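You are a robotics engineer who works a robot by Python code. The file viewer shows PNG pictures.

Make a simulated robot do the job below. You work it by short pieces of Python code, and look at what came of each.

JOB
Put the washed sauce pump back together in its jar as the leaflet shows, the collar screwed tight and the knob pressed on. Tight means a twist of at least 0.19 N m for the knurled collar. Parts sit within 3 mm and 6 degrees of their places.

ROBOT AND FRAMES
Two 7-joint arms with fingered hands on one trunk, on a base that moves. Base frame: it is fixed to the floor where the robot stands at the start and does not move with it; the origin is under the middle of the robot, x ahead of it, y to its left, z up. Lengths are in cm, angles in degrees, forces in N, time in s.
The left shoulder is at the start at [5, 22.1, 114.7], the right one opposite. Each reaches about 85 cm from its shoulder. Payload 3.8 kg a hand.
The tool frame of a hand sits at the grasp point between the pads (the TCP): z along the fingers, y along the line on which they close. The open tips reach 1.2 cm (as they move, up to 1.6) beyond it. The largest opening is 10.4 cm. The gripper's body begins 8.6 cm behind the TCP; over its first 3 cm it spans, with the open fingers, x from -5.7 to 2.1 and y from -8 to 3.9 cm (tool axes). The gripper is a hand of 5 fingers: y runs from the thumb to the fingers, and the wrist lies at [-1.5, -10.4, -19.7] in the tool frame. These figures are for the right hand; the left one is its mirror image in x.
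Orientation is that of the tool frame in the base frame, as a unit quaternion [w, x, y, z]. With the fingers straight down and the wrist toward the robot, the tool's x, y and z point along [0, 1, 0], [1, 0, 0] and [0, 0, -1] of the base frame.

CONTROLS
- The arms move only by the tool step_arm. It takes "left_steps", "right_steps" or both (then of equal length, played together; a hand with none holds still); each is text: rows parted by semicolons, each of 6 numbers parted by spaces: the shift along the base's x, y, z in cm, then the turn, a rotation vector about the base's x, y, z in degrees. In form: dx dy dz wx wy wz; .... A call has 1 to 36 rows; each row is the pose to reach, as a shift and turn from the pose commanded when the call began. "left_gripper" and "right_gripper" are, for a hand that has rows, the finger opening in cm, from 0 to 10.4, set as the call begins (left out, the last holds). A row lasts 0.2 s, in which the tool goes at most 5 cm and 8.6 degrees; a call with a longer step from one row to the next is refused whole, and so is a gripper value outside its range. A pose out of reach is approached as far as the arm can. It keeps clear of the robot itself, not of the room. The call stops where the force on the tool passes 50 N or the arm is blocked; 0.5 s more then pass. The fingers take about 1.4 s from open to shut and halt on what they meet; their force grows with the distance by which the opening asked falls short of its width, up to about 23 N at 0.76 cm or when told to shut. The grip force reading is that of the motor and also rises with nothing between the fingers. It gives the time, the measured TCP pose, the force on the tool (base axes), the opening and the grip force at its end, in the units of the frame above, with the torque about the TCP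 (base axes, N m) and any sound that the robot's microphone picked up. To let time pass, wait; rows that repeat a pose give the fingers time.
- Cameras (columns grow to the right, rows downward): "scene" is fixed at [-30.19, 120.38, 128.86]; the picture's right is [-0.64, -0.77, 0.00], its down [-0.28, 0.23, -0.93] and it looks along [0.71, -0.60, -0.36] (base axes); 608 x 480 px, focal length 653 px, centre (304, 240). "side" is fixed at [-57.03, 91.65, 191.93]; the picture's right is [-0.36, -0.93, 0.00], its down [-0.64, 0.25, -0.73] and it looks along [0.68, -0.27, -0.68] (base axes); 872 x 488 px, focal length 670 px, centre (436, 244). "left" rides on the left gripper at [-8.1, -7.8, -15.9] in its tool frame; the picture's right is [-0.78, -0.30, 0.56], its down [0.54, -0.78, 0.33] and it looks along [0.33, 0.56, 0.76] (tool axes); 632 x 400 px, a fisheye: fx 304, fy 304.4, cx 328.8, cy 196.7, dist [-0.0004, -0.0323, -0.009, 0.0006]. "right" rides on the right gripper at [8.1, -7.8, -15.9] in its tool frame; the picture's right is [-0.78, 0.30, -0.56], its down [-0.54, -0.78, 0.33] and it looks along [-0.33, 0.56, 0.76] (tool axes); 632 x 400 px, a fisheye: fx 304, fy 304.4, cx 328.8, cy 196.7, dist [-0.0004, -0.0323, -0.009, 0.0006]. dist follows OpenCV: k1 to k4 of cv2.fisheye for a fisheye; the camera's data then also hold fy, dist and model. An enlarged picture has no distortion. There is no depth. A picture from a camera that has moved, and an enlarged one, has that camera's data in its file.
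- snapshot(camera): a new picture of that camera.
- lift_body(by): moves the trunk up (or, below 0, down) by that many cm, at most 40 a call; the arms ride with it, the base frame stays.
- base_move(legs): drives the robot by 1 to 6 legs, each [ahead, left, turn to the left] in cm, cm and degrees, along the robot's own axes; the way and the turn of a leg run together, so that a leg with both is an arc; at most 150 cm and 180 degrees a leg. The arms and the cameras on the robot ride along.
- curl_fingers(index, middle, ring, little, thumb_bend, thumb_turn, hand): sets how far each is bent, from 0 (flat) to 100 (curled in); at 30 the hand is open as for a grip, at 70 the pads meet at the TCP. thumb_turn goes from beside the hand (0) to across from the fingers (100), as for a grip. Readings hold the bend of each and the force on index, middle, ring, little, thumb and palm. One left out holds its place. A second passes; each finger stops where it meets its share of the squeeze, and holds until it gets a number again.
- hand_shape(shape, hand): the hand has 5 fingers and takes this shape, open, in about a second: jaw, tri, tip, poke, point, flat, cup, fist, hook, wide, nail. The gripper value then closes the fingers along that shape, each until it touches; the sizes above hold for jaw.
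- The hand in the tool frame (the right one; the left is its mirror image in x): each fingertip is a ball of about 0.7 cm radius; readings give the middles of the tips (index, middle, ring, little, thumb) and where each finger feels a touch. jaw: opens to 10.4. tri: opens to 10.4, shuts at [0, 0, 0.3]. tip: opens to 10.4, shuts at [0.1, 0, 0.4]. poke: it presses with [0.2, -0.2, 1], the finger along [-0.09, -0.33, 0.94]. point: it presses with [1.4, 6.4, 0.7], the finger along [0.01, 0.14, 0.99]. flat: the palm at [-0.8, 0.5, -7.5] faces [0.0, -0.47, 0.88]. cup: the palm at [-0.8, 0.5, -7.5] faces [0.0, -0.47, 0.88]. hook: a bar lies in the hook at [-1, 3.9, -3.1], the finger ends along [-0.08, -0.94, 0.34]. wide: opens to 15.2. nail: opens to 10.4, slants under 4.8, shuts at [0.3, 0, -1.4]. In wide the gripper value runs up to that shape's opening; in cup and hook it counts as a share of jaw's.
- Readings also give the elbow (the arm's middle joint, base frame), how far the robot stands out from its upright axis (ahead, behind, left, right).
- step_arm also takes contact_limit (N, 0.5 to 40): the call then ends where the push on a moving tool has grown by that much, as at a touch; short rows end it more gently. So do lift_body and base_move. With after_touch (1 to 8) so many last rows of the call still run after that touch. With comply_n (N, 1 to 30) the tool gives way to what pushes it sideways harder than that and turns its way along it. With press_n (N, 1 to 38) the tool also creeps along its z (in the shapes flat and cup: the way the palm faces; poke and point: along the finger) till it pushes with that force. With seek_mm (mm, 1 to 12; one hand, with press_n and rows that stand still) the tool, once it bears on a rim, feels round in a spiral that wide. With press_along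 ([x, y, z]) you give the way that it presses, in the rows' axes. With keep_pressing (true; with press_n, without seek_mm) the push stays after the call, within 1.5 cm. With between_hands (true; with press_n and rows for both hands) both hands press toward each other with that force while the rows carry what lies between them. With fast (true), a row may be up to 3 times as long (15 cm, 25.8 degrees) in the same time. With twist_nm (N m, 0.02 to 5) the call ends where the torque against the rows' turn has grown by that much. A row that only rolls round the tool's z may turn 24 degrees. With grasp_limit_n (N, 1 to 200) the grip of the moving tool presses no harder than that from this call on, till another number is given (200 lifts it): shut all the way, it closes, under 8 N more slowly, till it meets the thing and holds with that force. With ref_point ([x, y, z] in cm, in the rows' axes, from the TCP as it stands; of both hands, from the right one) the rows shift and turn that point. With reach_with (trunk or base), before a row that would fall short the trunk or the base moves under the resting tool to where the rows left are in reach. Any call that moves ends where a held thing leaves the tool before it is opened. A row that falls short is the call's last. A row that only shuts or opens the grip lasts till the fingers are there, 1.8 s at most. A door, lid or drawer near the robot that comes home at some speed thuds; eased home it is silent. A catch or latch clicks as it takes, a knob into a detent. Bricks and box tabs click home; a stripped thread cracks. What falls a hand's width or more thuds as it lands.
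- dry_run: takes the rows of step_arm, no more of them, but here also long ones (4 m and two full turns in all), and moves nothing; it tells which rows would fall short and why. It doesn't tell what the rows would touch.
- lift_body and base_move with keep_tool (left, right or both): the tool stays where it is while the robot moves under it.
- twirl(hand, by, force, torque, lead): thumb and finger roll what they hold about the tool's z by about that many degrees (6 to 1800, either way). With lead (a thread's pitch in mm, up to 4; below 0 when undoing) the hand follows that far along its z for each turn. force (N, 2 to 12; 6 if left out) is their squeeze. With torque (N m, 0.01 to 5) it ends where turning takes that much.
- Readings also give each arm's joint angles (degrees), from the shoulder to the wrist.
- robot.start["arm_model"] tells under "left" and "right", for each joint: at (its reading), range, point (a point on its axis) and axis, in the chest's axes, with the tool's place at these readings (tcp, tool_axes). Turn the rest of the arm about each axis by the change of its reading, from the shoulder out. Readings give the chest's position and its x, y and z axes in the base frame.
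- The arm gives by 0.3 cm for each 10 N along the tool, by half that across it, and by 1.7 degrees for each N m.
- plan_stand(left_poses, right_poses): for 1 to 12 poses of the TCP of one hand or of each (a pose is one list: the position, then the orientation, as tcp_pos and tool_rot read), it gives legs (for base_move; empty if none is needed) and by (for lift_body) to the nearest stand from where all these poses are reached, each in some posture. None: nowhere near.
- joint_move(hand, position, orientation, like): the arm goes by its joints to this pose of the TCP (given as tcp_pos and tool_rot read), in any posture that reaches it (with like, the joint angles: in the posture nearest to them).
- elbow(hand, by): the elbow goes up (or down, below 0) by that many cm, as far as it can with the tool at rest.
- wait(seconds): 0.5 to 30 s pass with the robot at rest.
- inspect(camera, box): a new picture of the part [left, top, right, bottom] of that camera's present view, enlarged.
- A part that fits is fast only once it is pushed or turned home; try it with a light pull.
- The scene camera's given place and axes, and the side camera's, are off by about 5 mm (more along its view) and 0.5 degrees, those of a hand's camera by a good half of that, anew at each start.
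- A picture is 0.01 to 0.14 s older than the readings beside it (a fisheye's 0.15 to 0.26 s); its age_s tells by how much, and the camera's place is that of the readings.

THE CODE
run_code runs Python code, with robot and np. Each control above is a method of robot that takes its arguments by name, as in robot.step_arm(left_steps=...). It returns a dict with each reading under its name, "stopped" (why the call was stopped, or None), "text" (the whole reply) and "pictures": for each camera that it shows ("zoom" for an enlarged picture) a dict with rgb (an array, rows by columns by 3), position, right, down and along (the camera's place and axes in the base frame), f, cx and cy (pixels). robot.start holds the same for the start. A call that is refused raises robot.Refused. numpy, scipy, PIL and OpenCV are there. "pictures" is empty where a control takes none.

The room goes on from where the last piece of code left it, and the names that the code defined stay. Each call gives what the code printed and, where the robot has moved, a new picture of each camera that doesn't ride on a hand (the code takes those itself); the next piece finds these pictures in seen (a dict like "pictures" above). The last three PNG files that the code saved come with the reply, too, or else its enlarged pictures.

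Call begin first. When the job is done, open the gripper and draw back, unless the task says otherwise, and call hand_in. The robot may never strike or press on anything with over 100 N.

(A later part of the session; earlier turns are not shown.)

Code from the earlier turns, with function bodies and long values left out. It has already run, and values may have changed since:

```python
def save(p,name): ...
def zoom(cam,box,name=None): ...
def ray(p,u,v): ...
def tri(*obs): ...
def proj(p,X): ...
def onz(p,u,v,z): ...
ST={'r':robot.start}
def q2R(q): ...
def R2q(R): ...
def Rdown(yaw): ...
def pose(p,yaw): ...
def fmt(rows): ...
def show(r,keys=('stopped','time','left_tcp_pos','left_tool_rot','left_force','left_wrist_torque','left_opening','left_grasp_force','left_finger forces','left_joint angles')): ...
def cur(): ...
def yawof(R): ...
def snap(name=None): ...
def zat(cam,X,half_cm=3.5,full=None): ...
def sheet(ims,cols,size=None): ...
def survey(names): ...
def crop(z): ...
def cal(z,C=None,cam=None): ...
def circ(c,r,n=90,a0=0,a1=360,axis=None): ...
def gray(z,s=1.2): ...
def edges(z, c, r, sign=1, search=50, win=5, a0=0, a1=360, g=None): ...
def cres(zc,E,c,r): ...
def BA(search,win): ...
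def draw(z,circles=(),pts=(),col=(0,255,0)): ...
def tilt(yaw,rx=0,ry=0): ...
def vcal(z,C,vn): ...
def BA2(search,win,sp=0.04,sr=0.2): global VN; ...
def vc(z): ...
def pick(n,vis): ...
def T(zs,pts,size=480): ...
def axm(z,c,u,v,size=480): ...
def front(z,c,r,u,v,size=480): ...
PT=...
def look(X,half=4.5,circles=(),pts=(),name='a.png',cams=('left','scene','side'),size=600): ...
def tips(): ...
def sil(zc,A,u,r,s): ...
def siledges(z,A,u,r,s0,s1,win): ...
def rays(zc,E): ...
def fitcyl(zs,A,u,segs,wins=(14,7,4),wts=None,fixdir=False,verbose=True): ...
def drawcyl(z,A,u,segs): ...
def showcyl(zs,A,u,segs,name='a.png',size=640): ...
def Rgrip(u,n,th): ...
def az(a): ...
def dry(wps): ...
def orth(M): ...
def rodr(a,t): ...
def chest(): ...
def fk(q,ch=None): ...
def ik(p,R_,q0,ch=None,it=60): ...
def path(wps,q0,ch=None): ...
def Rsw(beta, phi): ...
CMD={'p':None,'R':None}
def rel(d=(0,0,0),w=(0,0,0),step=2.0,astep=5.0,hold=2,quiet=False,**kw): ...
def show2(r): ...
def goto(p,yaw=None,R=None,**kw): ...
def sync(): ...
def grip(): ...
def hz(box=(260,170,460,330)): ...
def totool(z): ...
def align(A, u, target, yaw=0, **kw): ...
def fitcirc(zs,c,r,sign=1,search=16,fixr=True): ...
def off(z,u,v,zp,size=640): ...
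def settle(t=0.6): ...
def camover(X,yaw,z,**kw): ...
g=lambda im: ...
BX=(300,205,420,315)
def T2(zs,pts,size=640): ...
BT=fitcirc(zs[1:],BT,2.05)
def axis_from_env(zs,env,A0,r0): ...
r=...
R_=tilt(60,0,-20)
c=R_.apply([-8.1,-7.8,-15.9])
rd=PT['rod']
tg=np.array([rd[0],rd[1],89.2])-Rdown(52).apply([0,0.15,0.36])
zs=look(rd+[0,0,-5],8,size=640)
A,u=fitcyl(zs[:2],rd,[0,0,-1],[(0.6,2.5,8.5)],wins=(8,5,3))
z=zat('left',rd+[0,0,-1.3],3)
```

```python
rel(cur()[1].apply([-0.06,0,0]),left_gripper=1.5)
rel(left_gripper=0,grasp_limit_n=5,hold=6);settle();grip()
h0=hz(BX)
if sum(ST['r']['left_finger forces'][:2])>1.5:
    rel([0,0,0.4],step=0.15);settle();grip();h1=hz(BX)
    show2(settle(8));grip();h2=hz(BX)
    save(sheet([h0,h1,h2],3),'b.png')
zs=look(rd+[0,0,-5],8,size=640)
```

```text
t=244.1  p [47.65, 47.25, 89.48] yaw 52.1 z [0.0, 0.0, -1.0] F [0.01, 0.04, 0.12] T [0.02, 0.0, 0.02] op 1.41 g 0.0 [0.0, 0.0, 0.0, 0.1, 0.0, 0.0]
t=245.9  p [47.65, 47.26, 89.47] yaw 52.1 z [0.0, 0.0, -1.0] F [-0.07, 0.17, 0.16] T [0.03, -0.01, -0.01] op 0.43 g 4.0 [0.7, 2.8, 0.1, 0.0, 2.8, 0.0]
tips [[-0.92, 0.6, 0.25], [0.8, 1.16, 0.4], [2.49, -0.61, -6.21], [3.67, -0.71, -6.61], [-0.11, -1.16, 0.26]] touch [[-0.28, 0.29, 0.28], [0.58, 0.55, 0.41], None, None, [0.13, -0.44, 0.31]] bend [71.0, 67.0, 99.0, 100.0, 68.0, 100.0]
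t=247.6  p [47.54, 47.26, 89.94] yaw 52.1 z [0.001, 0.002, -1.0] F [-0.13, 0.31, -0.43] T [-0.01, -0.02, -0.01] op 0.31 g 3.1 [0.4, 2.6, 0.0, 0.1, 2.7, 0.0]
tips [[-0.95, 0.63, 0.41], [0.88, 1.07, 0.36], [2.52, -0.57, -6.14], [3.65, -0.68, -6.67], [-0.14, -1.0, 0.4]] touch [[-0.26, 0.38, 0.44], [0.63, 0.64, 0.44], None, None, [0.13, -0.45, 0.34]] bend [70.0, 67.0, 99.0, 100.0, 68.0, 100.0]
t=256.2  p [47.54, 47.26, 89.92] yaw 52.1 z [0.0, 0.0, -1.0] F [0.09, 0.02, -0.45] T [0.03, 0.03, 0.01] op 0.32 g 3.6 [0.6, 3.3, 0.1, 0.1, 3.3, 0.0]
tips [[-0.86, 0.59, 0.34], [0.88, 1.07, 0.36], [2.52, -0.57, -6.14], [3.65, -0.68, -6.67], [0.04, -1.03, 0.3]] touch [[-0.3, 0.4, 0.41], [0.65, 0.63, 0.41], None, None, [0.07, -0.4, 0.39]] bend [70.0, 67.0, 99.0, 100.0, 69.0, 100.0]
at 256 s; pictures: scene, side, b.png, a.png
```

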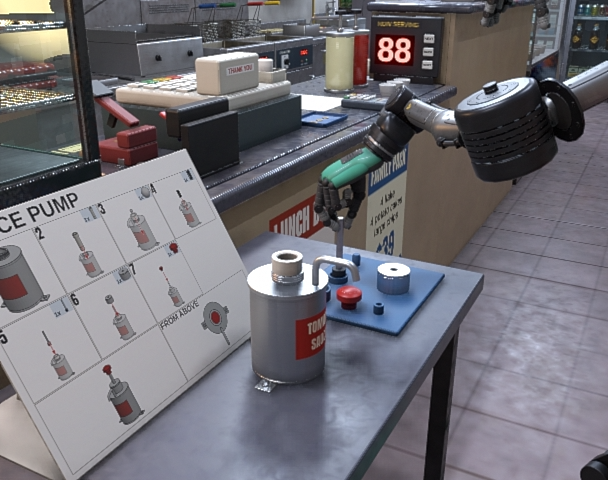

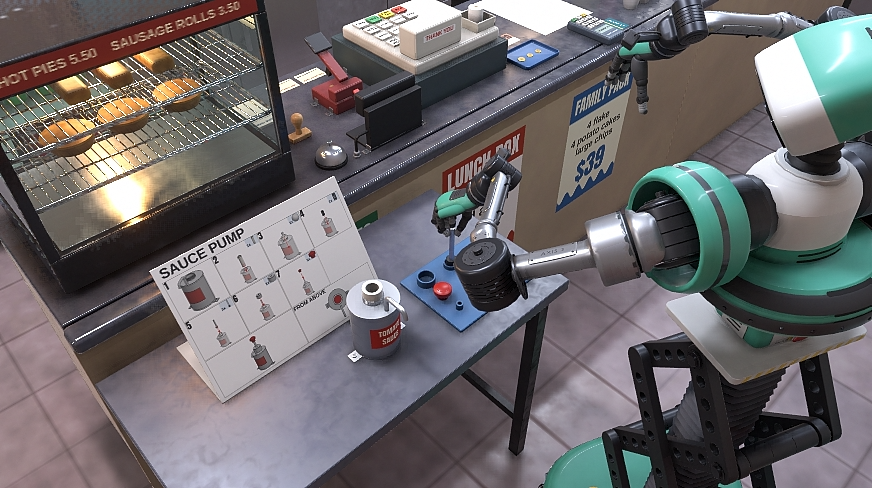

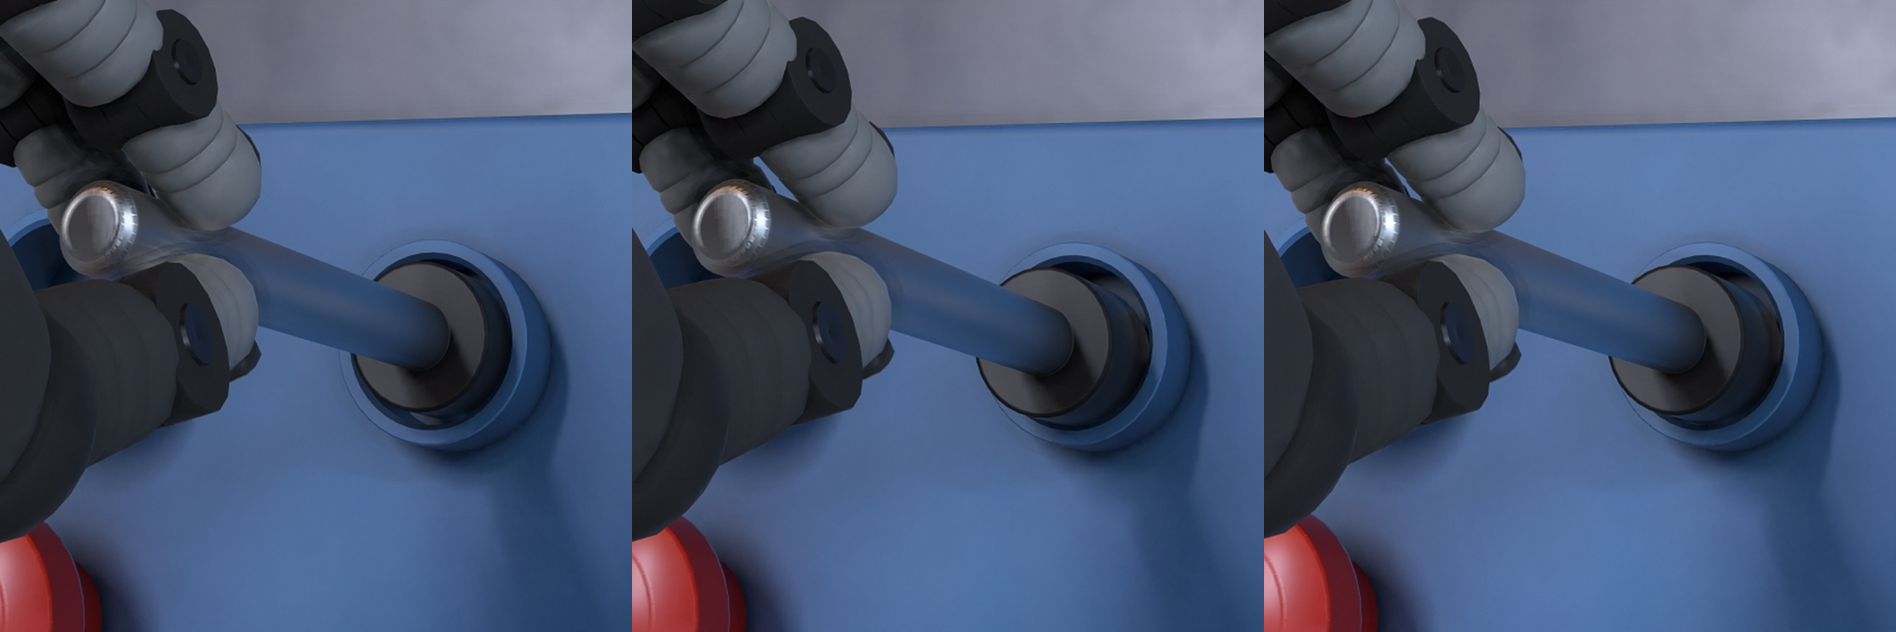

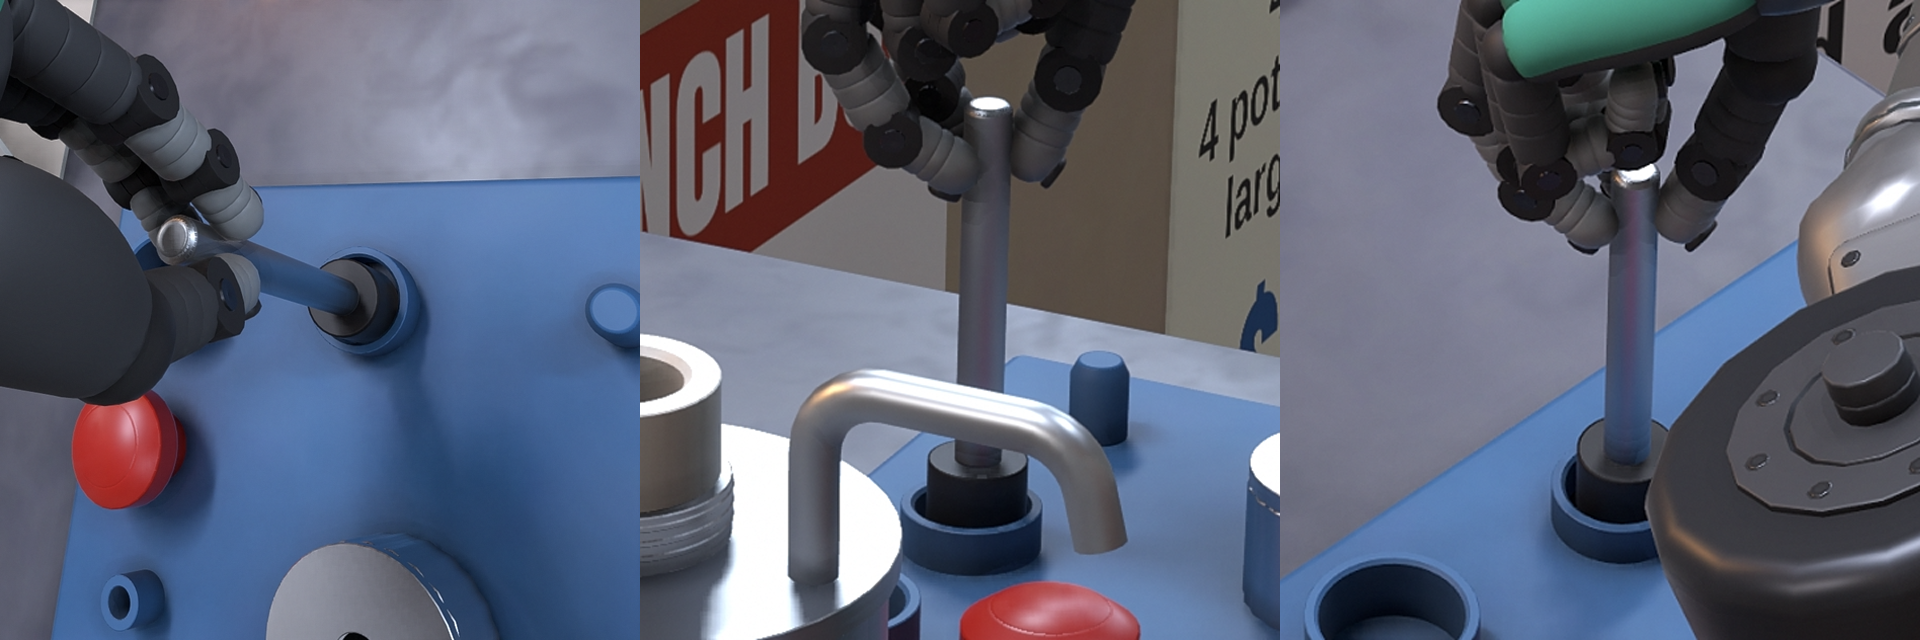

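```python
rel([0,0,-0.42],step=0.1,contact_limit=2)
rel(left_gripper=1.9);show2(settle(1.0))
zs=look(rd+[0,0,-5],8,size=640,cams=('left','scene'))
A,u=fitcyl(zs[:2],rd,[0,0,-1],[(0.6,2.5,8.5)],wins=(10,5,3))
o=zs[0]['R'].inv().apply(A+1.35*u-zs[0]['tcp']);print(o);grip()
z=zat('left',rd+[0,0,-1.3],3);save(draw(z,pts=list(tips()[[0,1,4]])+[A,A+1.35*u]),'b.png')
```

```text
t=257.8  p [47.72, 47.31, 89.53] yaw 52.1 z [0.0, 0.0, -1.0] F [-0.15, 0.31, -0.01] T [0.0, 0.0, -0.03] op 0.32 g 3.3 [0.7, 3.3, 0.1, 0.1, 3.3, 0.1]
t=259.7  p [47.72, 47.31, 89.56] yaw 52.1 z [0.0, 0.0, -1.0] F [0.04, -0.04, -0.07] T [-0.01, 0.03, 0.0] op 1.84 g 0.0 [0.1, 0.0, 0.0, 0.0, 0.0, 0.0]
t=260.7  p [47.72, 47.31, 89.56] yaw 52.1 z [0.0, 0.0, -1.0] F [-0.13, 0.08, 0.05] T [-0.03, -0.03, 0.04] op 1.84 g 0.1 [0.0, 0.0, 0.0, 0.0, 0.1, 0.1]
A [47.625 47.422 90.54 ] u [ 0.0025 -0.0035 -1.    ] [(49, 0.008), (39, 0.01)]
[0.13828067 0.02824991 0.36967088]
tips [[-0.8, 1.59, 0.46], [0.91, 1.79, 0.41], [2.43, -0.67, -5.63], [3.56, -0.8, -6.24], [-0.02, -1.79, 0.22]] touch None bend [63.0, 63.0, 95.0, 96.0, 63.0, 100.0]
at 261 s; pictures: scene, side, a.png, b.png
```

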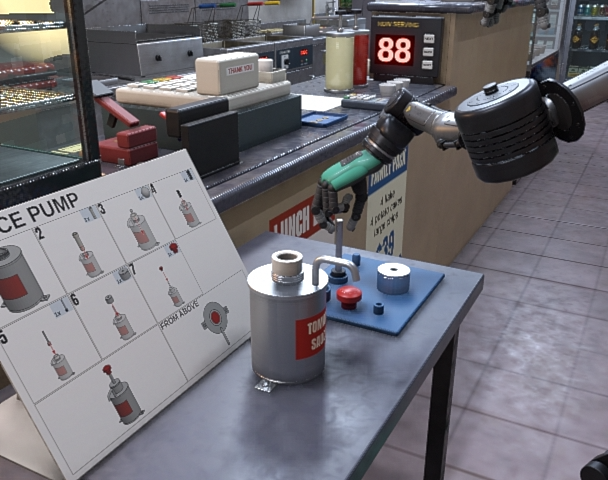

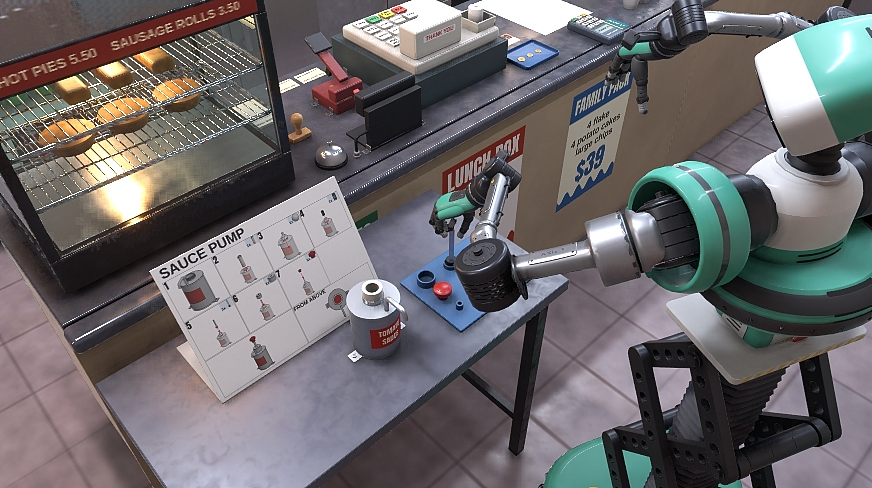

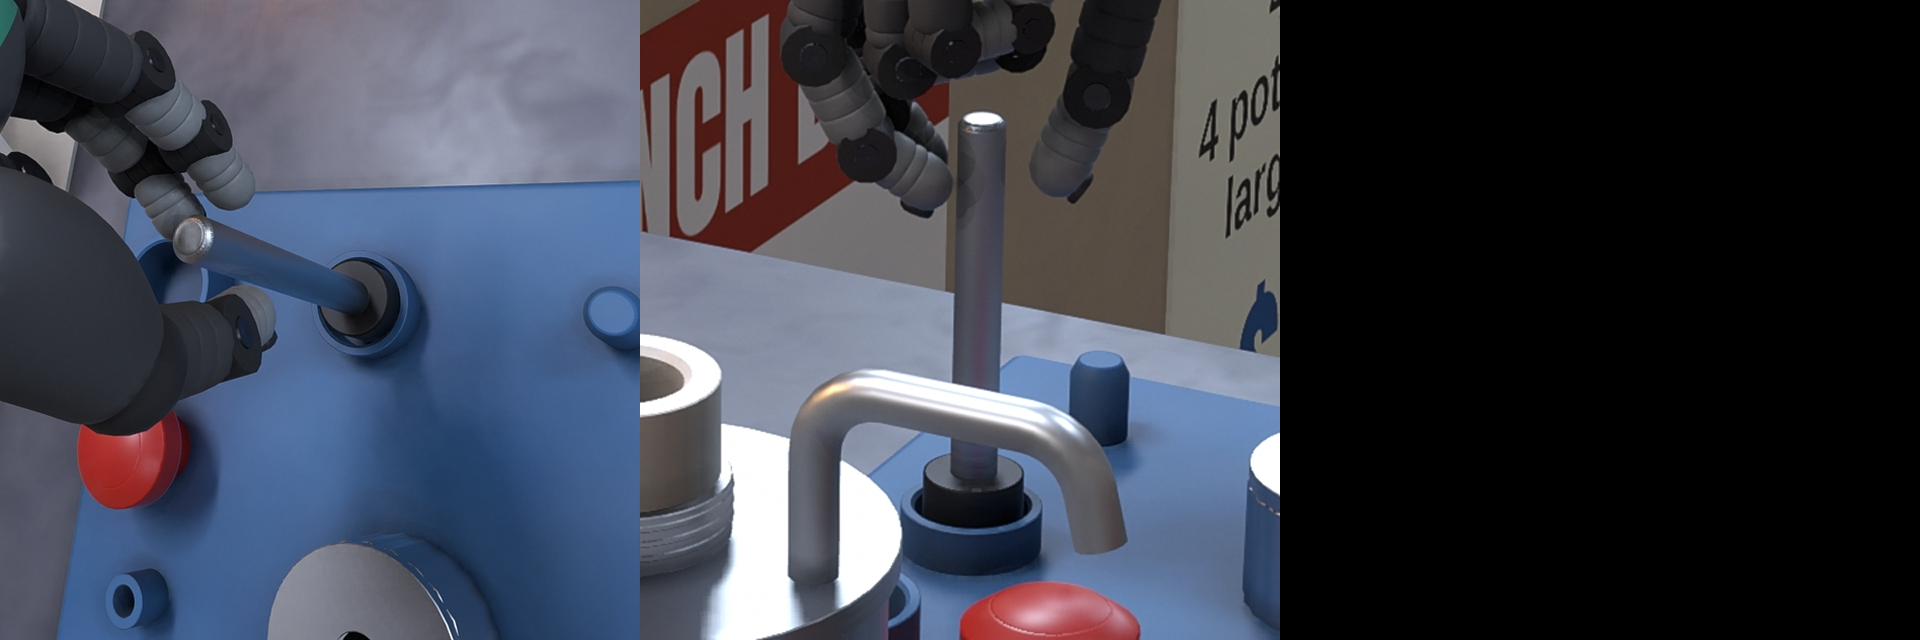

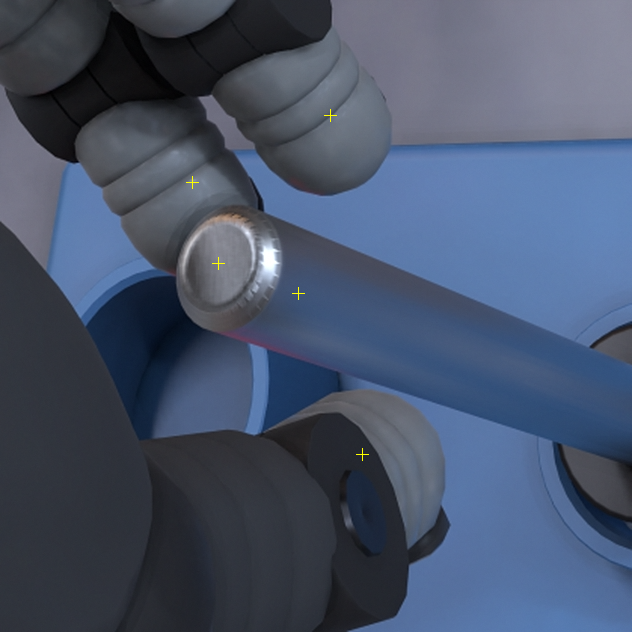

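```python
rel(cur()[1].apply([0.17,-0.08,0]),hold=4)
rel(left_gripper=1.3)
rel(left_gripper=0,grasp_limit_n=5,hold=6);settle();grip()
h0=hz(BX)
rel([0,0,0.4],step=0.15);settle();grip();h1=hz(BX)
show2(settle(6));grip();h2=hz(BX)
save(sheet([h0,h1,h2],3),'b.png')
```

```text
t=261.8  p [47.44, 47.37, 89.55] yaw 52.1 z [0.0, 0.0, -1.0] F [0.01, -0.18, 0.1] T [0.0, 0.03, 0.0] op 1.84 g 0.0 [0.1, 0.1, 0.0, 0.0, 0.0, 0.0]
t=263.0  p [47.45, 47.37, 89.55] yaw 52.1 z [0.0, 0.0, -1.0] F [0.24, -0.04, 0.14] T [0.0, -0.01, 0.01] op 1.22 g 0.1 [0.0, 0.0, 0.1, 0.0, 0.1, 0.0]
t=264.9  p [47.45, 47.37, 89.54] yaw 52.1 z [0.001, 0.002, -1.0] F [0.1, 0.06, 0.05] T [0.05, 0.0, 0.01] op 0.19 g 5.1 [2.9, 3.8, 0.0, 0.0, 5.6, 0.1]
tips [[-0.91, 0.64, 0.42], [0.81, 0.87, 0.44], [2.54, -0.65, -6.34], [3.69, -0.56, -6.92], [0.04, -1.02, 0.3]] touch [[-0.48, 0.54, 0.45], [0.39, 0.55, 0.5], None, None, [-0.01, -0.53, 0.3]] bend [68.0, 68.0, 100.0, 100.0, 68.0, 100.0]
t=266.6  p [47.43, 47.32, 89.87] yaw 52.1 z [0.001, 0.002, -1.0] F [0.2, 0.53, -0.7] T [-0.02, 0.0, -0.03] op 0.19 g 5.1 [3.0, 3.9, 0.1, 0.0, 5.5, 0.1]
tips [[-0.91, 0.64, 0.42], [0.81, 0.87, 0.44], [2.54, -0.65, -6.34], [3.69, -0.56, -6.92], [0.04, -1.02, 0.3]] touch [[-0.48, 0.55, 0.36], [0.42, 0.51, 0.43], None, None, [0.03, -0.47, 0.33]] bend [68.0, 68.0, 100.0, 100.0, 68.0, 100.0]
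t=273.2  p [47.42, 47.32, 89.85] yaw 52.1 z [0.001, 0.002, -1.0] F [-0.02, 0.18, -0.33] T [0.04, -0.04, 0.06] op 0.06 g 4.9 [3.4, 4.0, 0.0, 0.0, 5.2, 0.0]
tips [[-0.91, 0.64, 0.42], [0.87, 0.82, 0.37], [2.44, -0.46, -6.25], [3.69, -0.56, -6.92], [0.04, -1.02, 0.3]] touch [[-0.51, 0.49, 0.38], [0.46, 0.47, 0.49], None, None, [-0.05, -0.5, 0.34]] bend [69.0, 69.0, 100.0, 100.0, 69.0, 100.0]
at 273 s; pictures: scene, side, b.png
```

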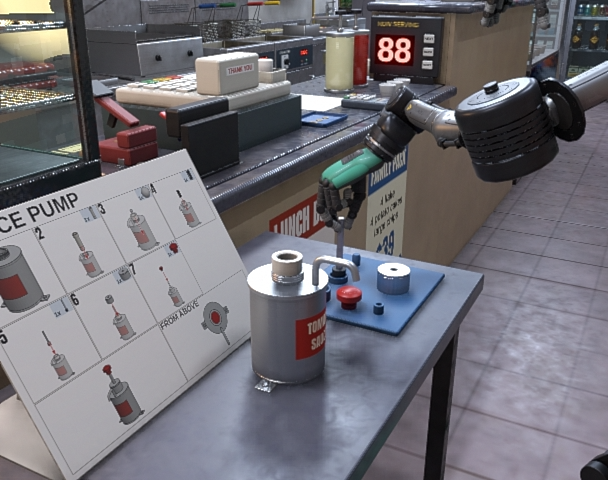

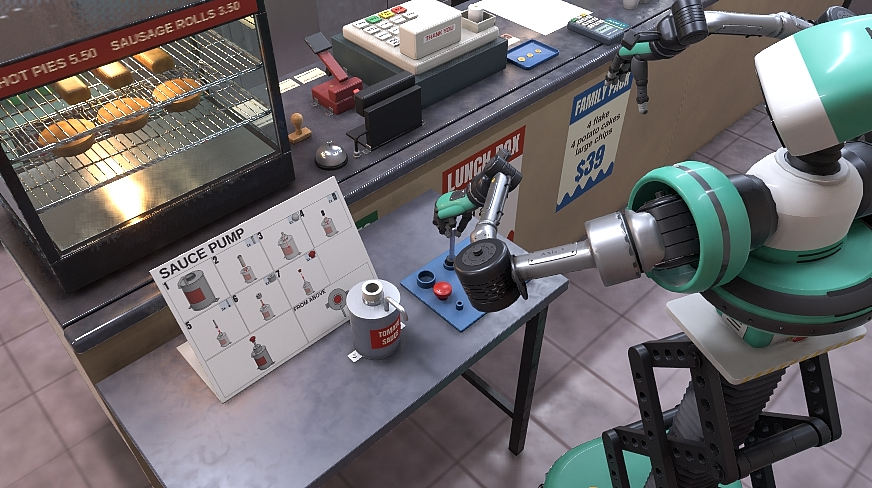

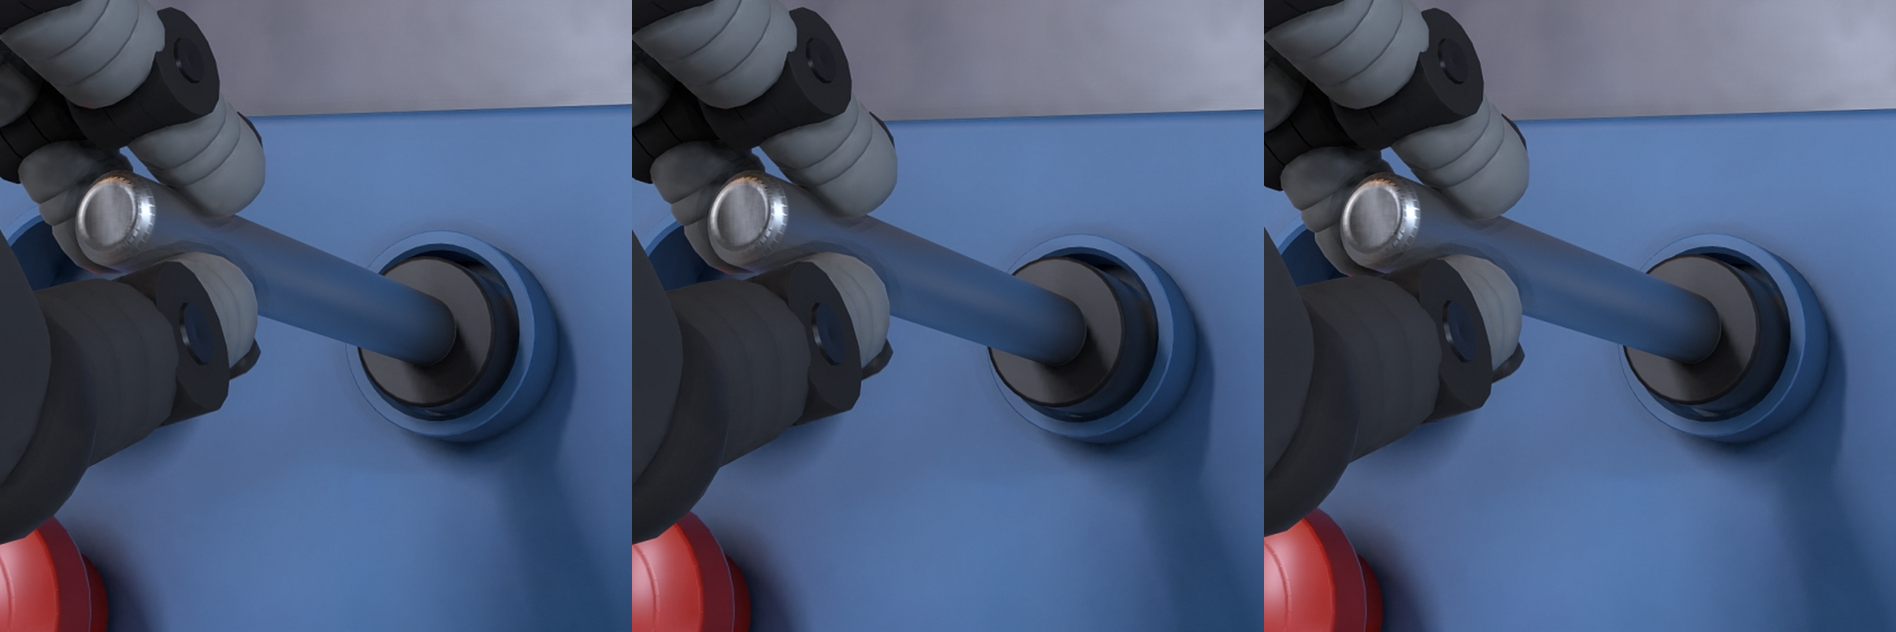

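```python
r=rel([0,0,2.5],step=0.8,hold=0)
if not r['stopped']: r=goto([43,56,103],step=1.4,hold=0)
H=[hz(BX)]
if not r['stopped']: r=goto([38,63,107.3],step=1.4,hold=0)
H.append(hz(BX))
if not r['stopped']: r=goto([BT[0]-0.08,BT[1]-0.1,106.9],step=1.2)
settle();grip();H.append(hz(BX));save(sheet(H,3),'b.png')
zs=look(BT+[0,0,6],8,size=640)
p,R_=cur()
A,u=fitcyl(zs,p+[0.08,0.1,1.0],[0,0,-1],[(0.6,2.8,8.5),(1.27,9.9,11.2)],wins=(12,6,3))
showcyl(zs,A,u,[(0.6,0.2,9.6),(1.27,9.6,11.5)]);print('bottom',A+11.7*u)
```

```text
t=274.9  p [47.36, 47.31, 92.35] yaw 52.1 z [0.001, 0.002, -1.0] F [0.0, 0.9, -0.9] T [-0.04, 0.03, 0.01] op 0.06 g 4.8 [3.4, 3.8, 0.0, 0.0, 5.1, 0.0]
t=278.2  p [43.19, 56.0, 102.89] yaw 52.1 z [0.0, 0.0, -1.0] F [-1.0, 0.0, 0.1] T [0.01, 0.02, 0.01] op 0.11 g 4.7 [3.9, 4.2, 0.0, 0.0, 5.7, 0.2]
t=280.6  p [37.86, 63.06, 107.33] yaw 52.1 z [0.001, 0.002, -1.0] F [-0.3, 0.7, -0.7] T [0.02, 0.01, 0.0] op 0.25 g 5.3 [4.3, 4.6, 0.0, 0.0, 5.7, 0.0]
t=283.2  p [32.72, 70.57, 106.98] yaw 52.1 z [0.0, 0.0, -1.0] F [0.52, 0.16, -0.67] T [0.0, 0.03, -0.02] op 0.08 g 5.2 [4.3, 4.6, 0.0, 0.0, 5.6, 0.0]
tips [[-0.91, 0.64, 0.42], [0.98, 0.8, 0.35], [2.5, -0.53, -6.38], [3.75, -0.62, -6.96], [-0.18, -1.04, 0.21]] touch [[-0.44, 0.52, 0.43], [0.54, 0.56, 0.44], None, None, [0.1, -0.39, 0.23]] bend [69.0, 69.0, 100.0, 100.0, 69.0, 100.0]
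A [ 33.03   70.356 107.982] u [ 0.004  -0.0259 -0.9997] [(44, 0.018), (50, 0.006), (49, 0.021), (50, 0.043), (47, 0.012), (50, 0.008)]
bottom [33.07755773 70.05268261 96.2858066 ]
at 284 s; pictures: scene, side, b.png, a.png
```

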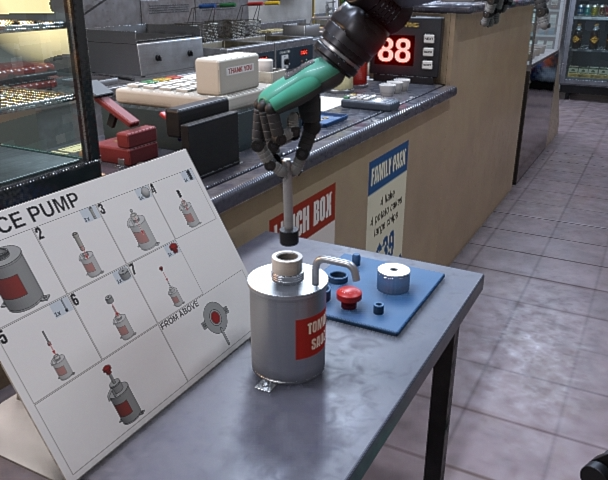

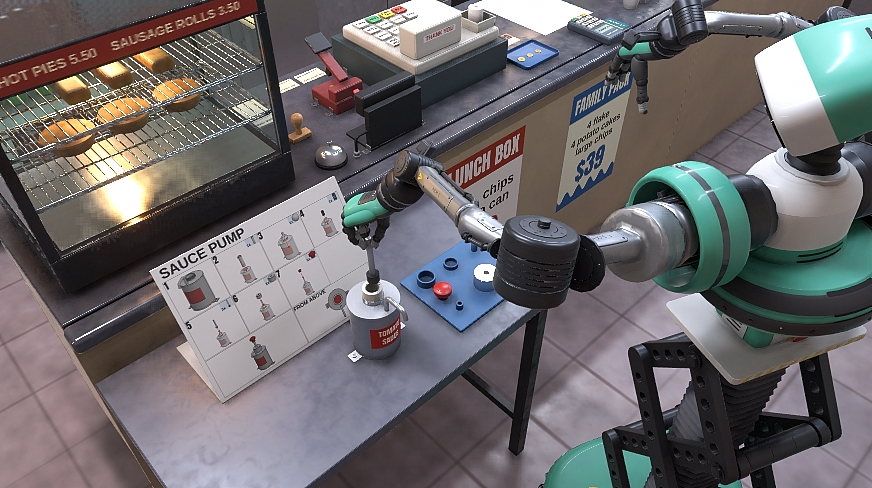

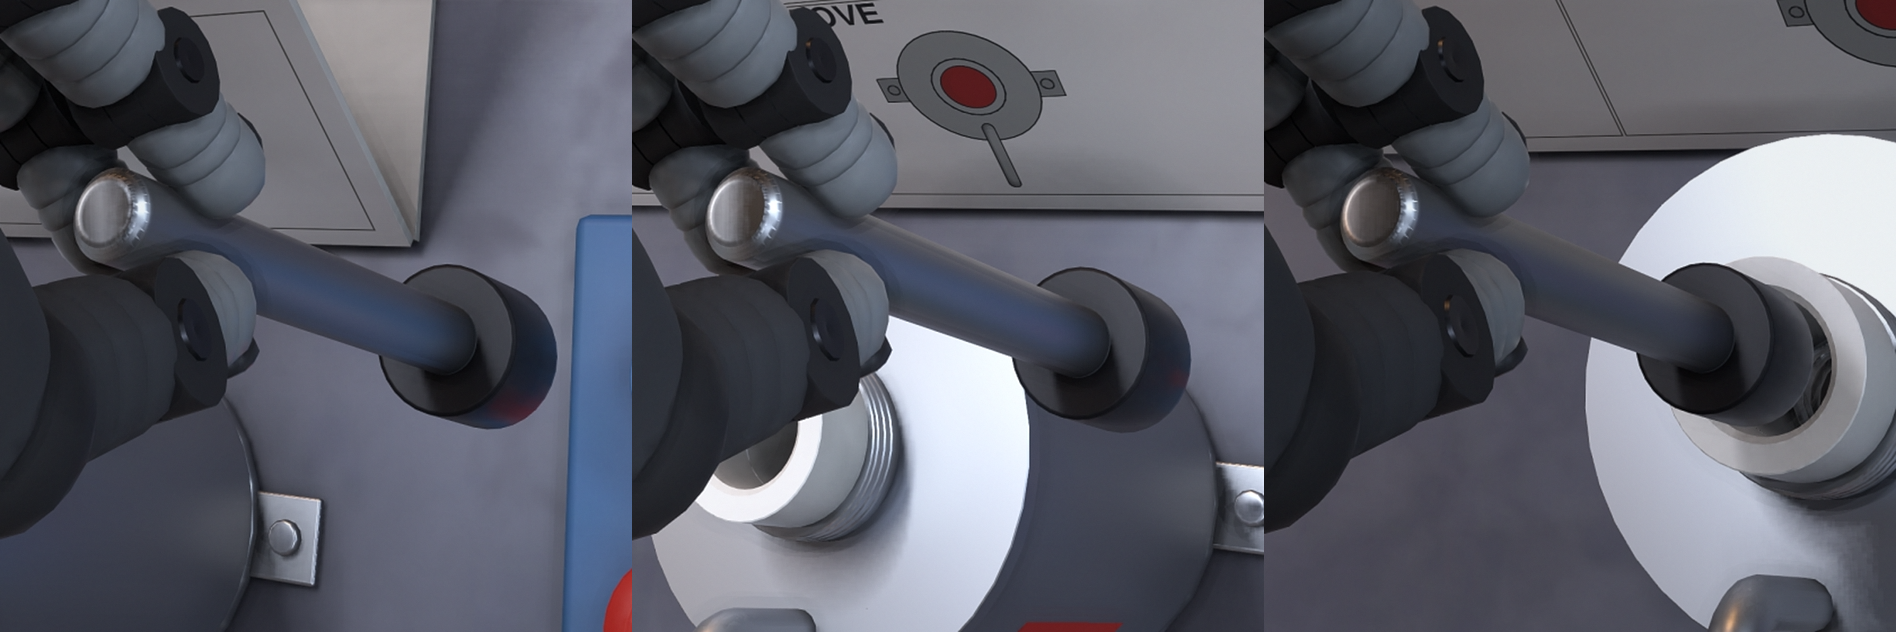

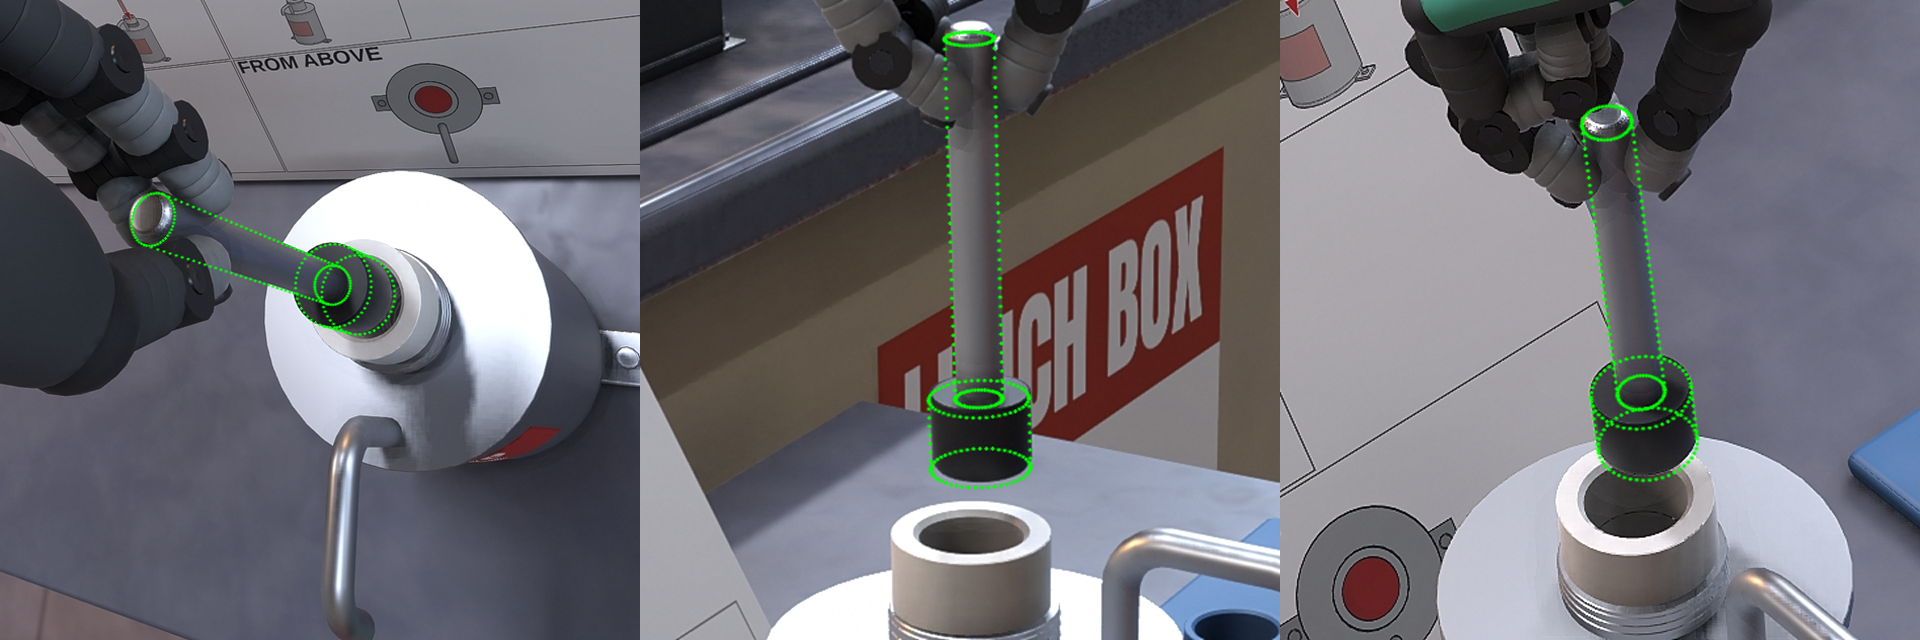

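```python
A=A-0.15*u
align(A,u,[BT[0],BT[1],106.9],step=0.3,astep=1);settle()
zs=look(BT+[0,0,5.5],7.5,size=640)
A,u=fitcyl(zs,[BT[0],BT[1],106.9],[0,0,-1],[(0.6,2.8,8.5)],wins=(10,6,3));print('bottom',A+11.6*u)
z2=look(BT+[0,0,1.5],3,size=640,circles=[[*BT,1.34]])
BT2=fitcirc(z2[1:],BT,2.05)
A3,u3=fitcyl(z2[1:],A,u,[(1.28,9.9,11.1)],wins=(12,6,3),fixdir=True);print('bottom',A3+11.6*u3)
showcyl(z2,A3,u3,[(1.28,9.6,11.3)])
```

```text
t=285.9  p [32.66, 70.7, 105.63] yaw 51.9 z [-0.005, 0.027, -1.0] F [0.3, -0.1, -0.71] T [-0.04, -0.04, 0.03] op 0.08 g 4.8 [4.2, 4.7, 0.0, 0.0, 5.6, 0.0]
A [ 32.788  70.597 106.9  ] u [ 0.0019 -0.0047 -1.    ] [(43, 0.012), (40, 0.009), (50, 0.01)]
bottom [32.81011304 70.54197694 95.30013943]
circle [32.857 70.545 94.891  2.05 ] [(71, 0.007), (67, 0.004)]
A [ 32.731  70.608 106.9  ] u [ 0.0019 -0.0047 -1.    ] [(50, 0.003), (49, 0.006)]
bottom [32.75272101 70.55292942 95.29997915]
at 287 s; pictures: scene, side, a.png
```

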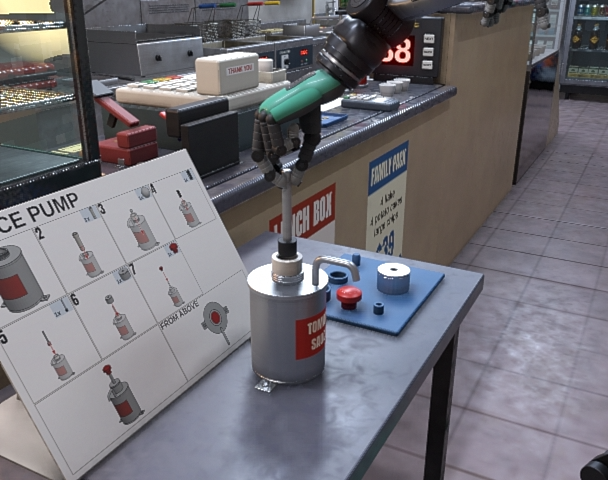

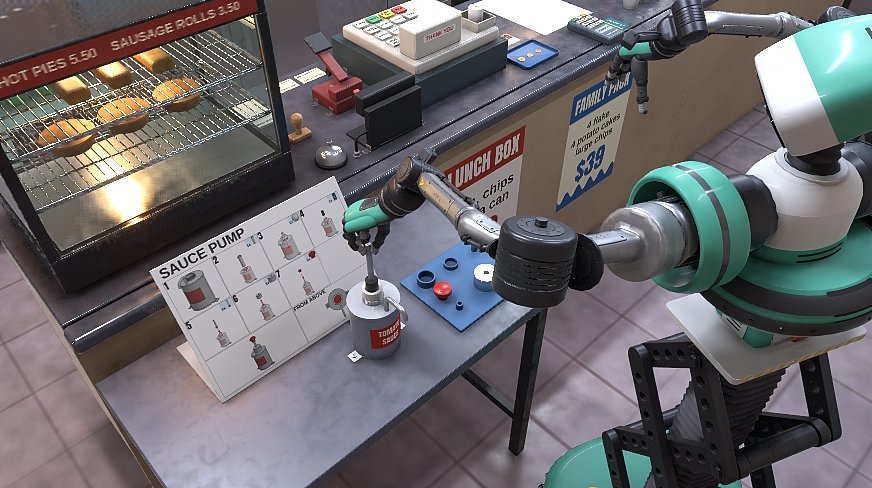

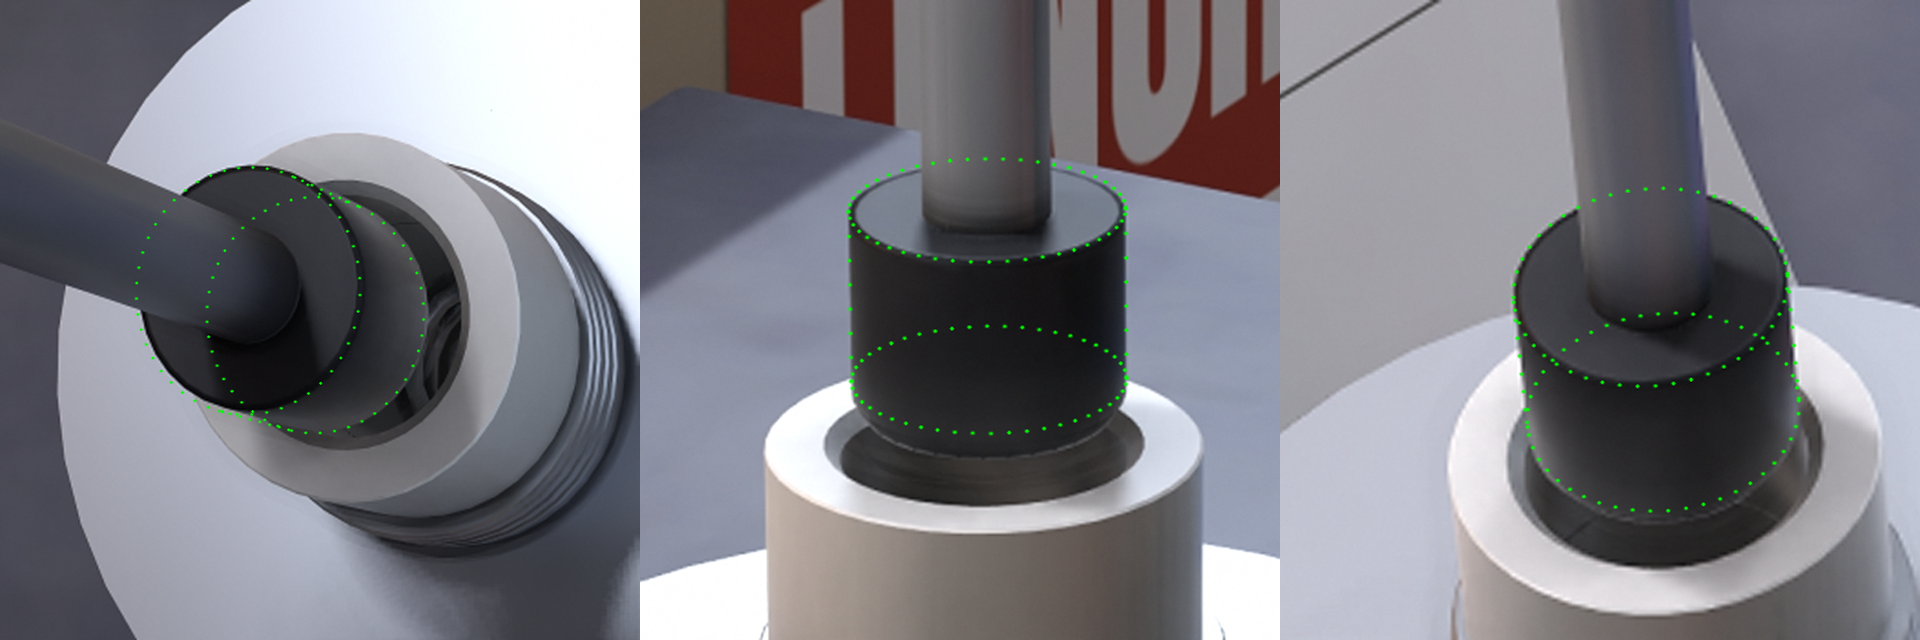

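```python
z0=CMD['p'][2]
r=rel([0.08,-0.01,-0.2],step=0.1,contact_limit=2)
for dz,st in((-1.3,0.15),(-3.0,0.3),(-1.8,0.12)):
    if r['stopped']: break
    r=rel([0,0,dz],step=st,contact_limit=1.8)
show2(settle(1));grip();print(z0-cur()[0][2])
zs=look(BT+[0,0,3.5],5.5,size=640)
```

```text
t=287.7  p [32.65, 70.65, 105.59] yaw 51.9 z [-0.005, 0.027, -1.0] F [-0.15, 0.09, -0.47] T [-0.04, 0.0, -0.01] op 0.08 g 4.9 [4.3, 4.7, 0.1, 0.0, 5.7, 0.1]
t=290.1  p [32.64, 70.64, 104.17] yaw 51.9 z [-0.005, 0.027, -1.0] F [0.52, 0.05, -0.9] T [-0.03, 0.03, -0.02] op 0.1 g 4.8 [4.2, 5.7, 0.0, 0.0, 6.0, 0.0]
t=292.7  p [32.59, 70.62, 101.09] yaw 51.9 z [-0.005, 0.027, -1.0] F [-0.17, -0.06, -0.82] T [-0.01, 0.0, 0.0] op 0.11 g 5.5 [4.6, 5.5, 0.0, 0.0, 6.1, 0.1]
t=294.8 STOP stopped in row 8 (left hand): the force on the tool changed by as much as was asked; the commanded pose now lies on the row's line, as far along as the tool got p [32.68, 70.6, 100.56] yaw 51.9 z [-0.005, 0.027, -1.0] F [-0.3, -0.6, 1.1] T [-0.02, 0.05, 0.0] op 0.15 g 5.1 [5.1, 5.1, 0.0, 0.0, 6.1, 0.0]
t=295.8  p [32.67, 70.59, 100.56] yaw 51.9 z [-0.005, 0.027, -1.0] F [-0.01, -0.02, 1.55] T [-0.01, 0.01, -0.01] op 0.15 g 4.9 [5.2, 5.0, 0.0, 0.1, 6.1, 0.1]
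tips [[-0.91, 0.64, 0.42], [0.82, 0.76, 0.36], [2.5, -0.53, -6.38], [3.75, -0.62, -6.96], [-0.09, -0.97, 0.3]] touch [[-0.47, 0.53, 0.45], [0.5, 0.52, 0.44], None, None, [-0.06, -0.42, 0.24]] bend [69.0, 69.0, 100.0, 100.0, 69.0, 100.0]
5.11644517675721
at 296 s; pictures: scene, side, a.png
```

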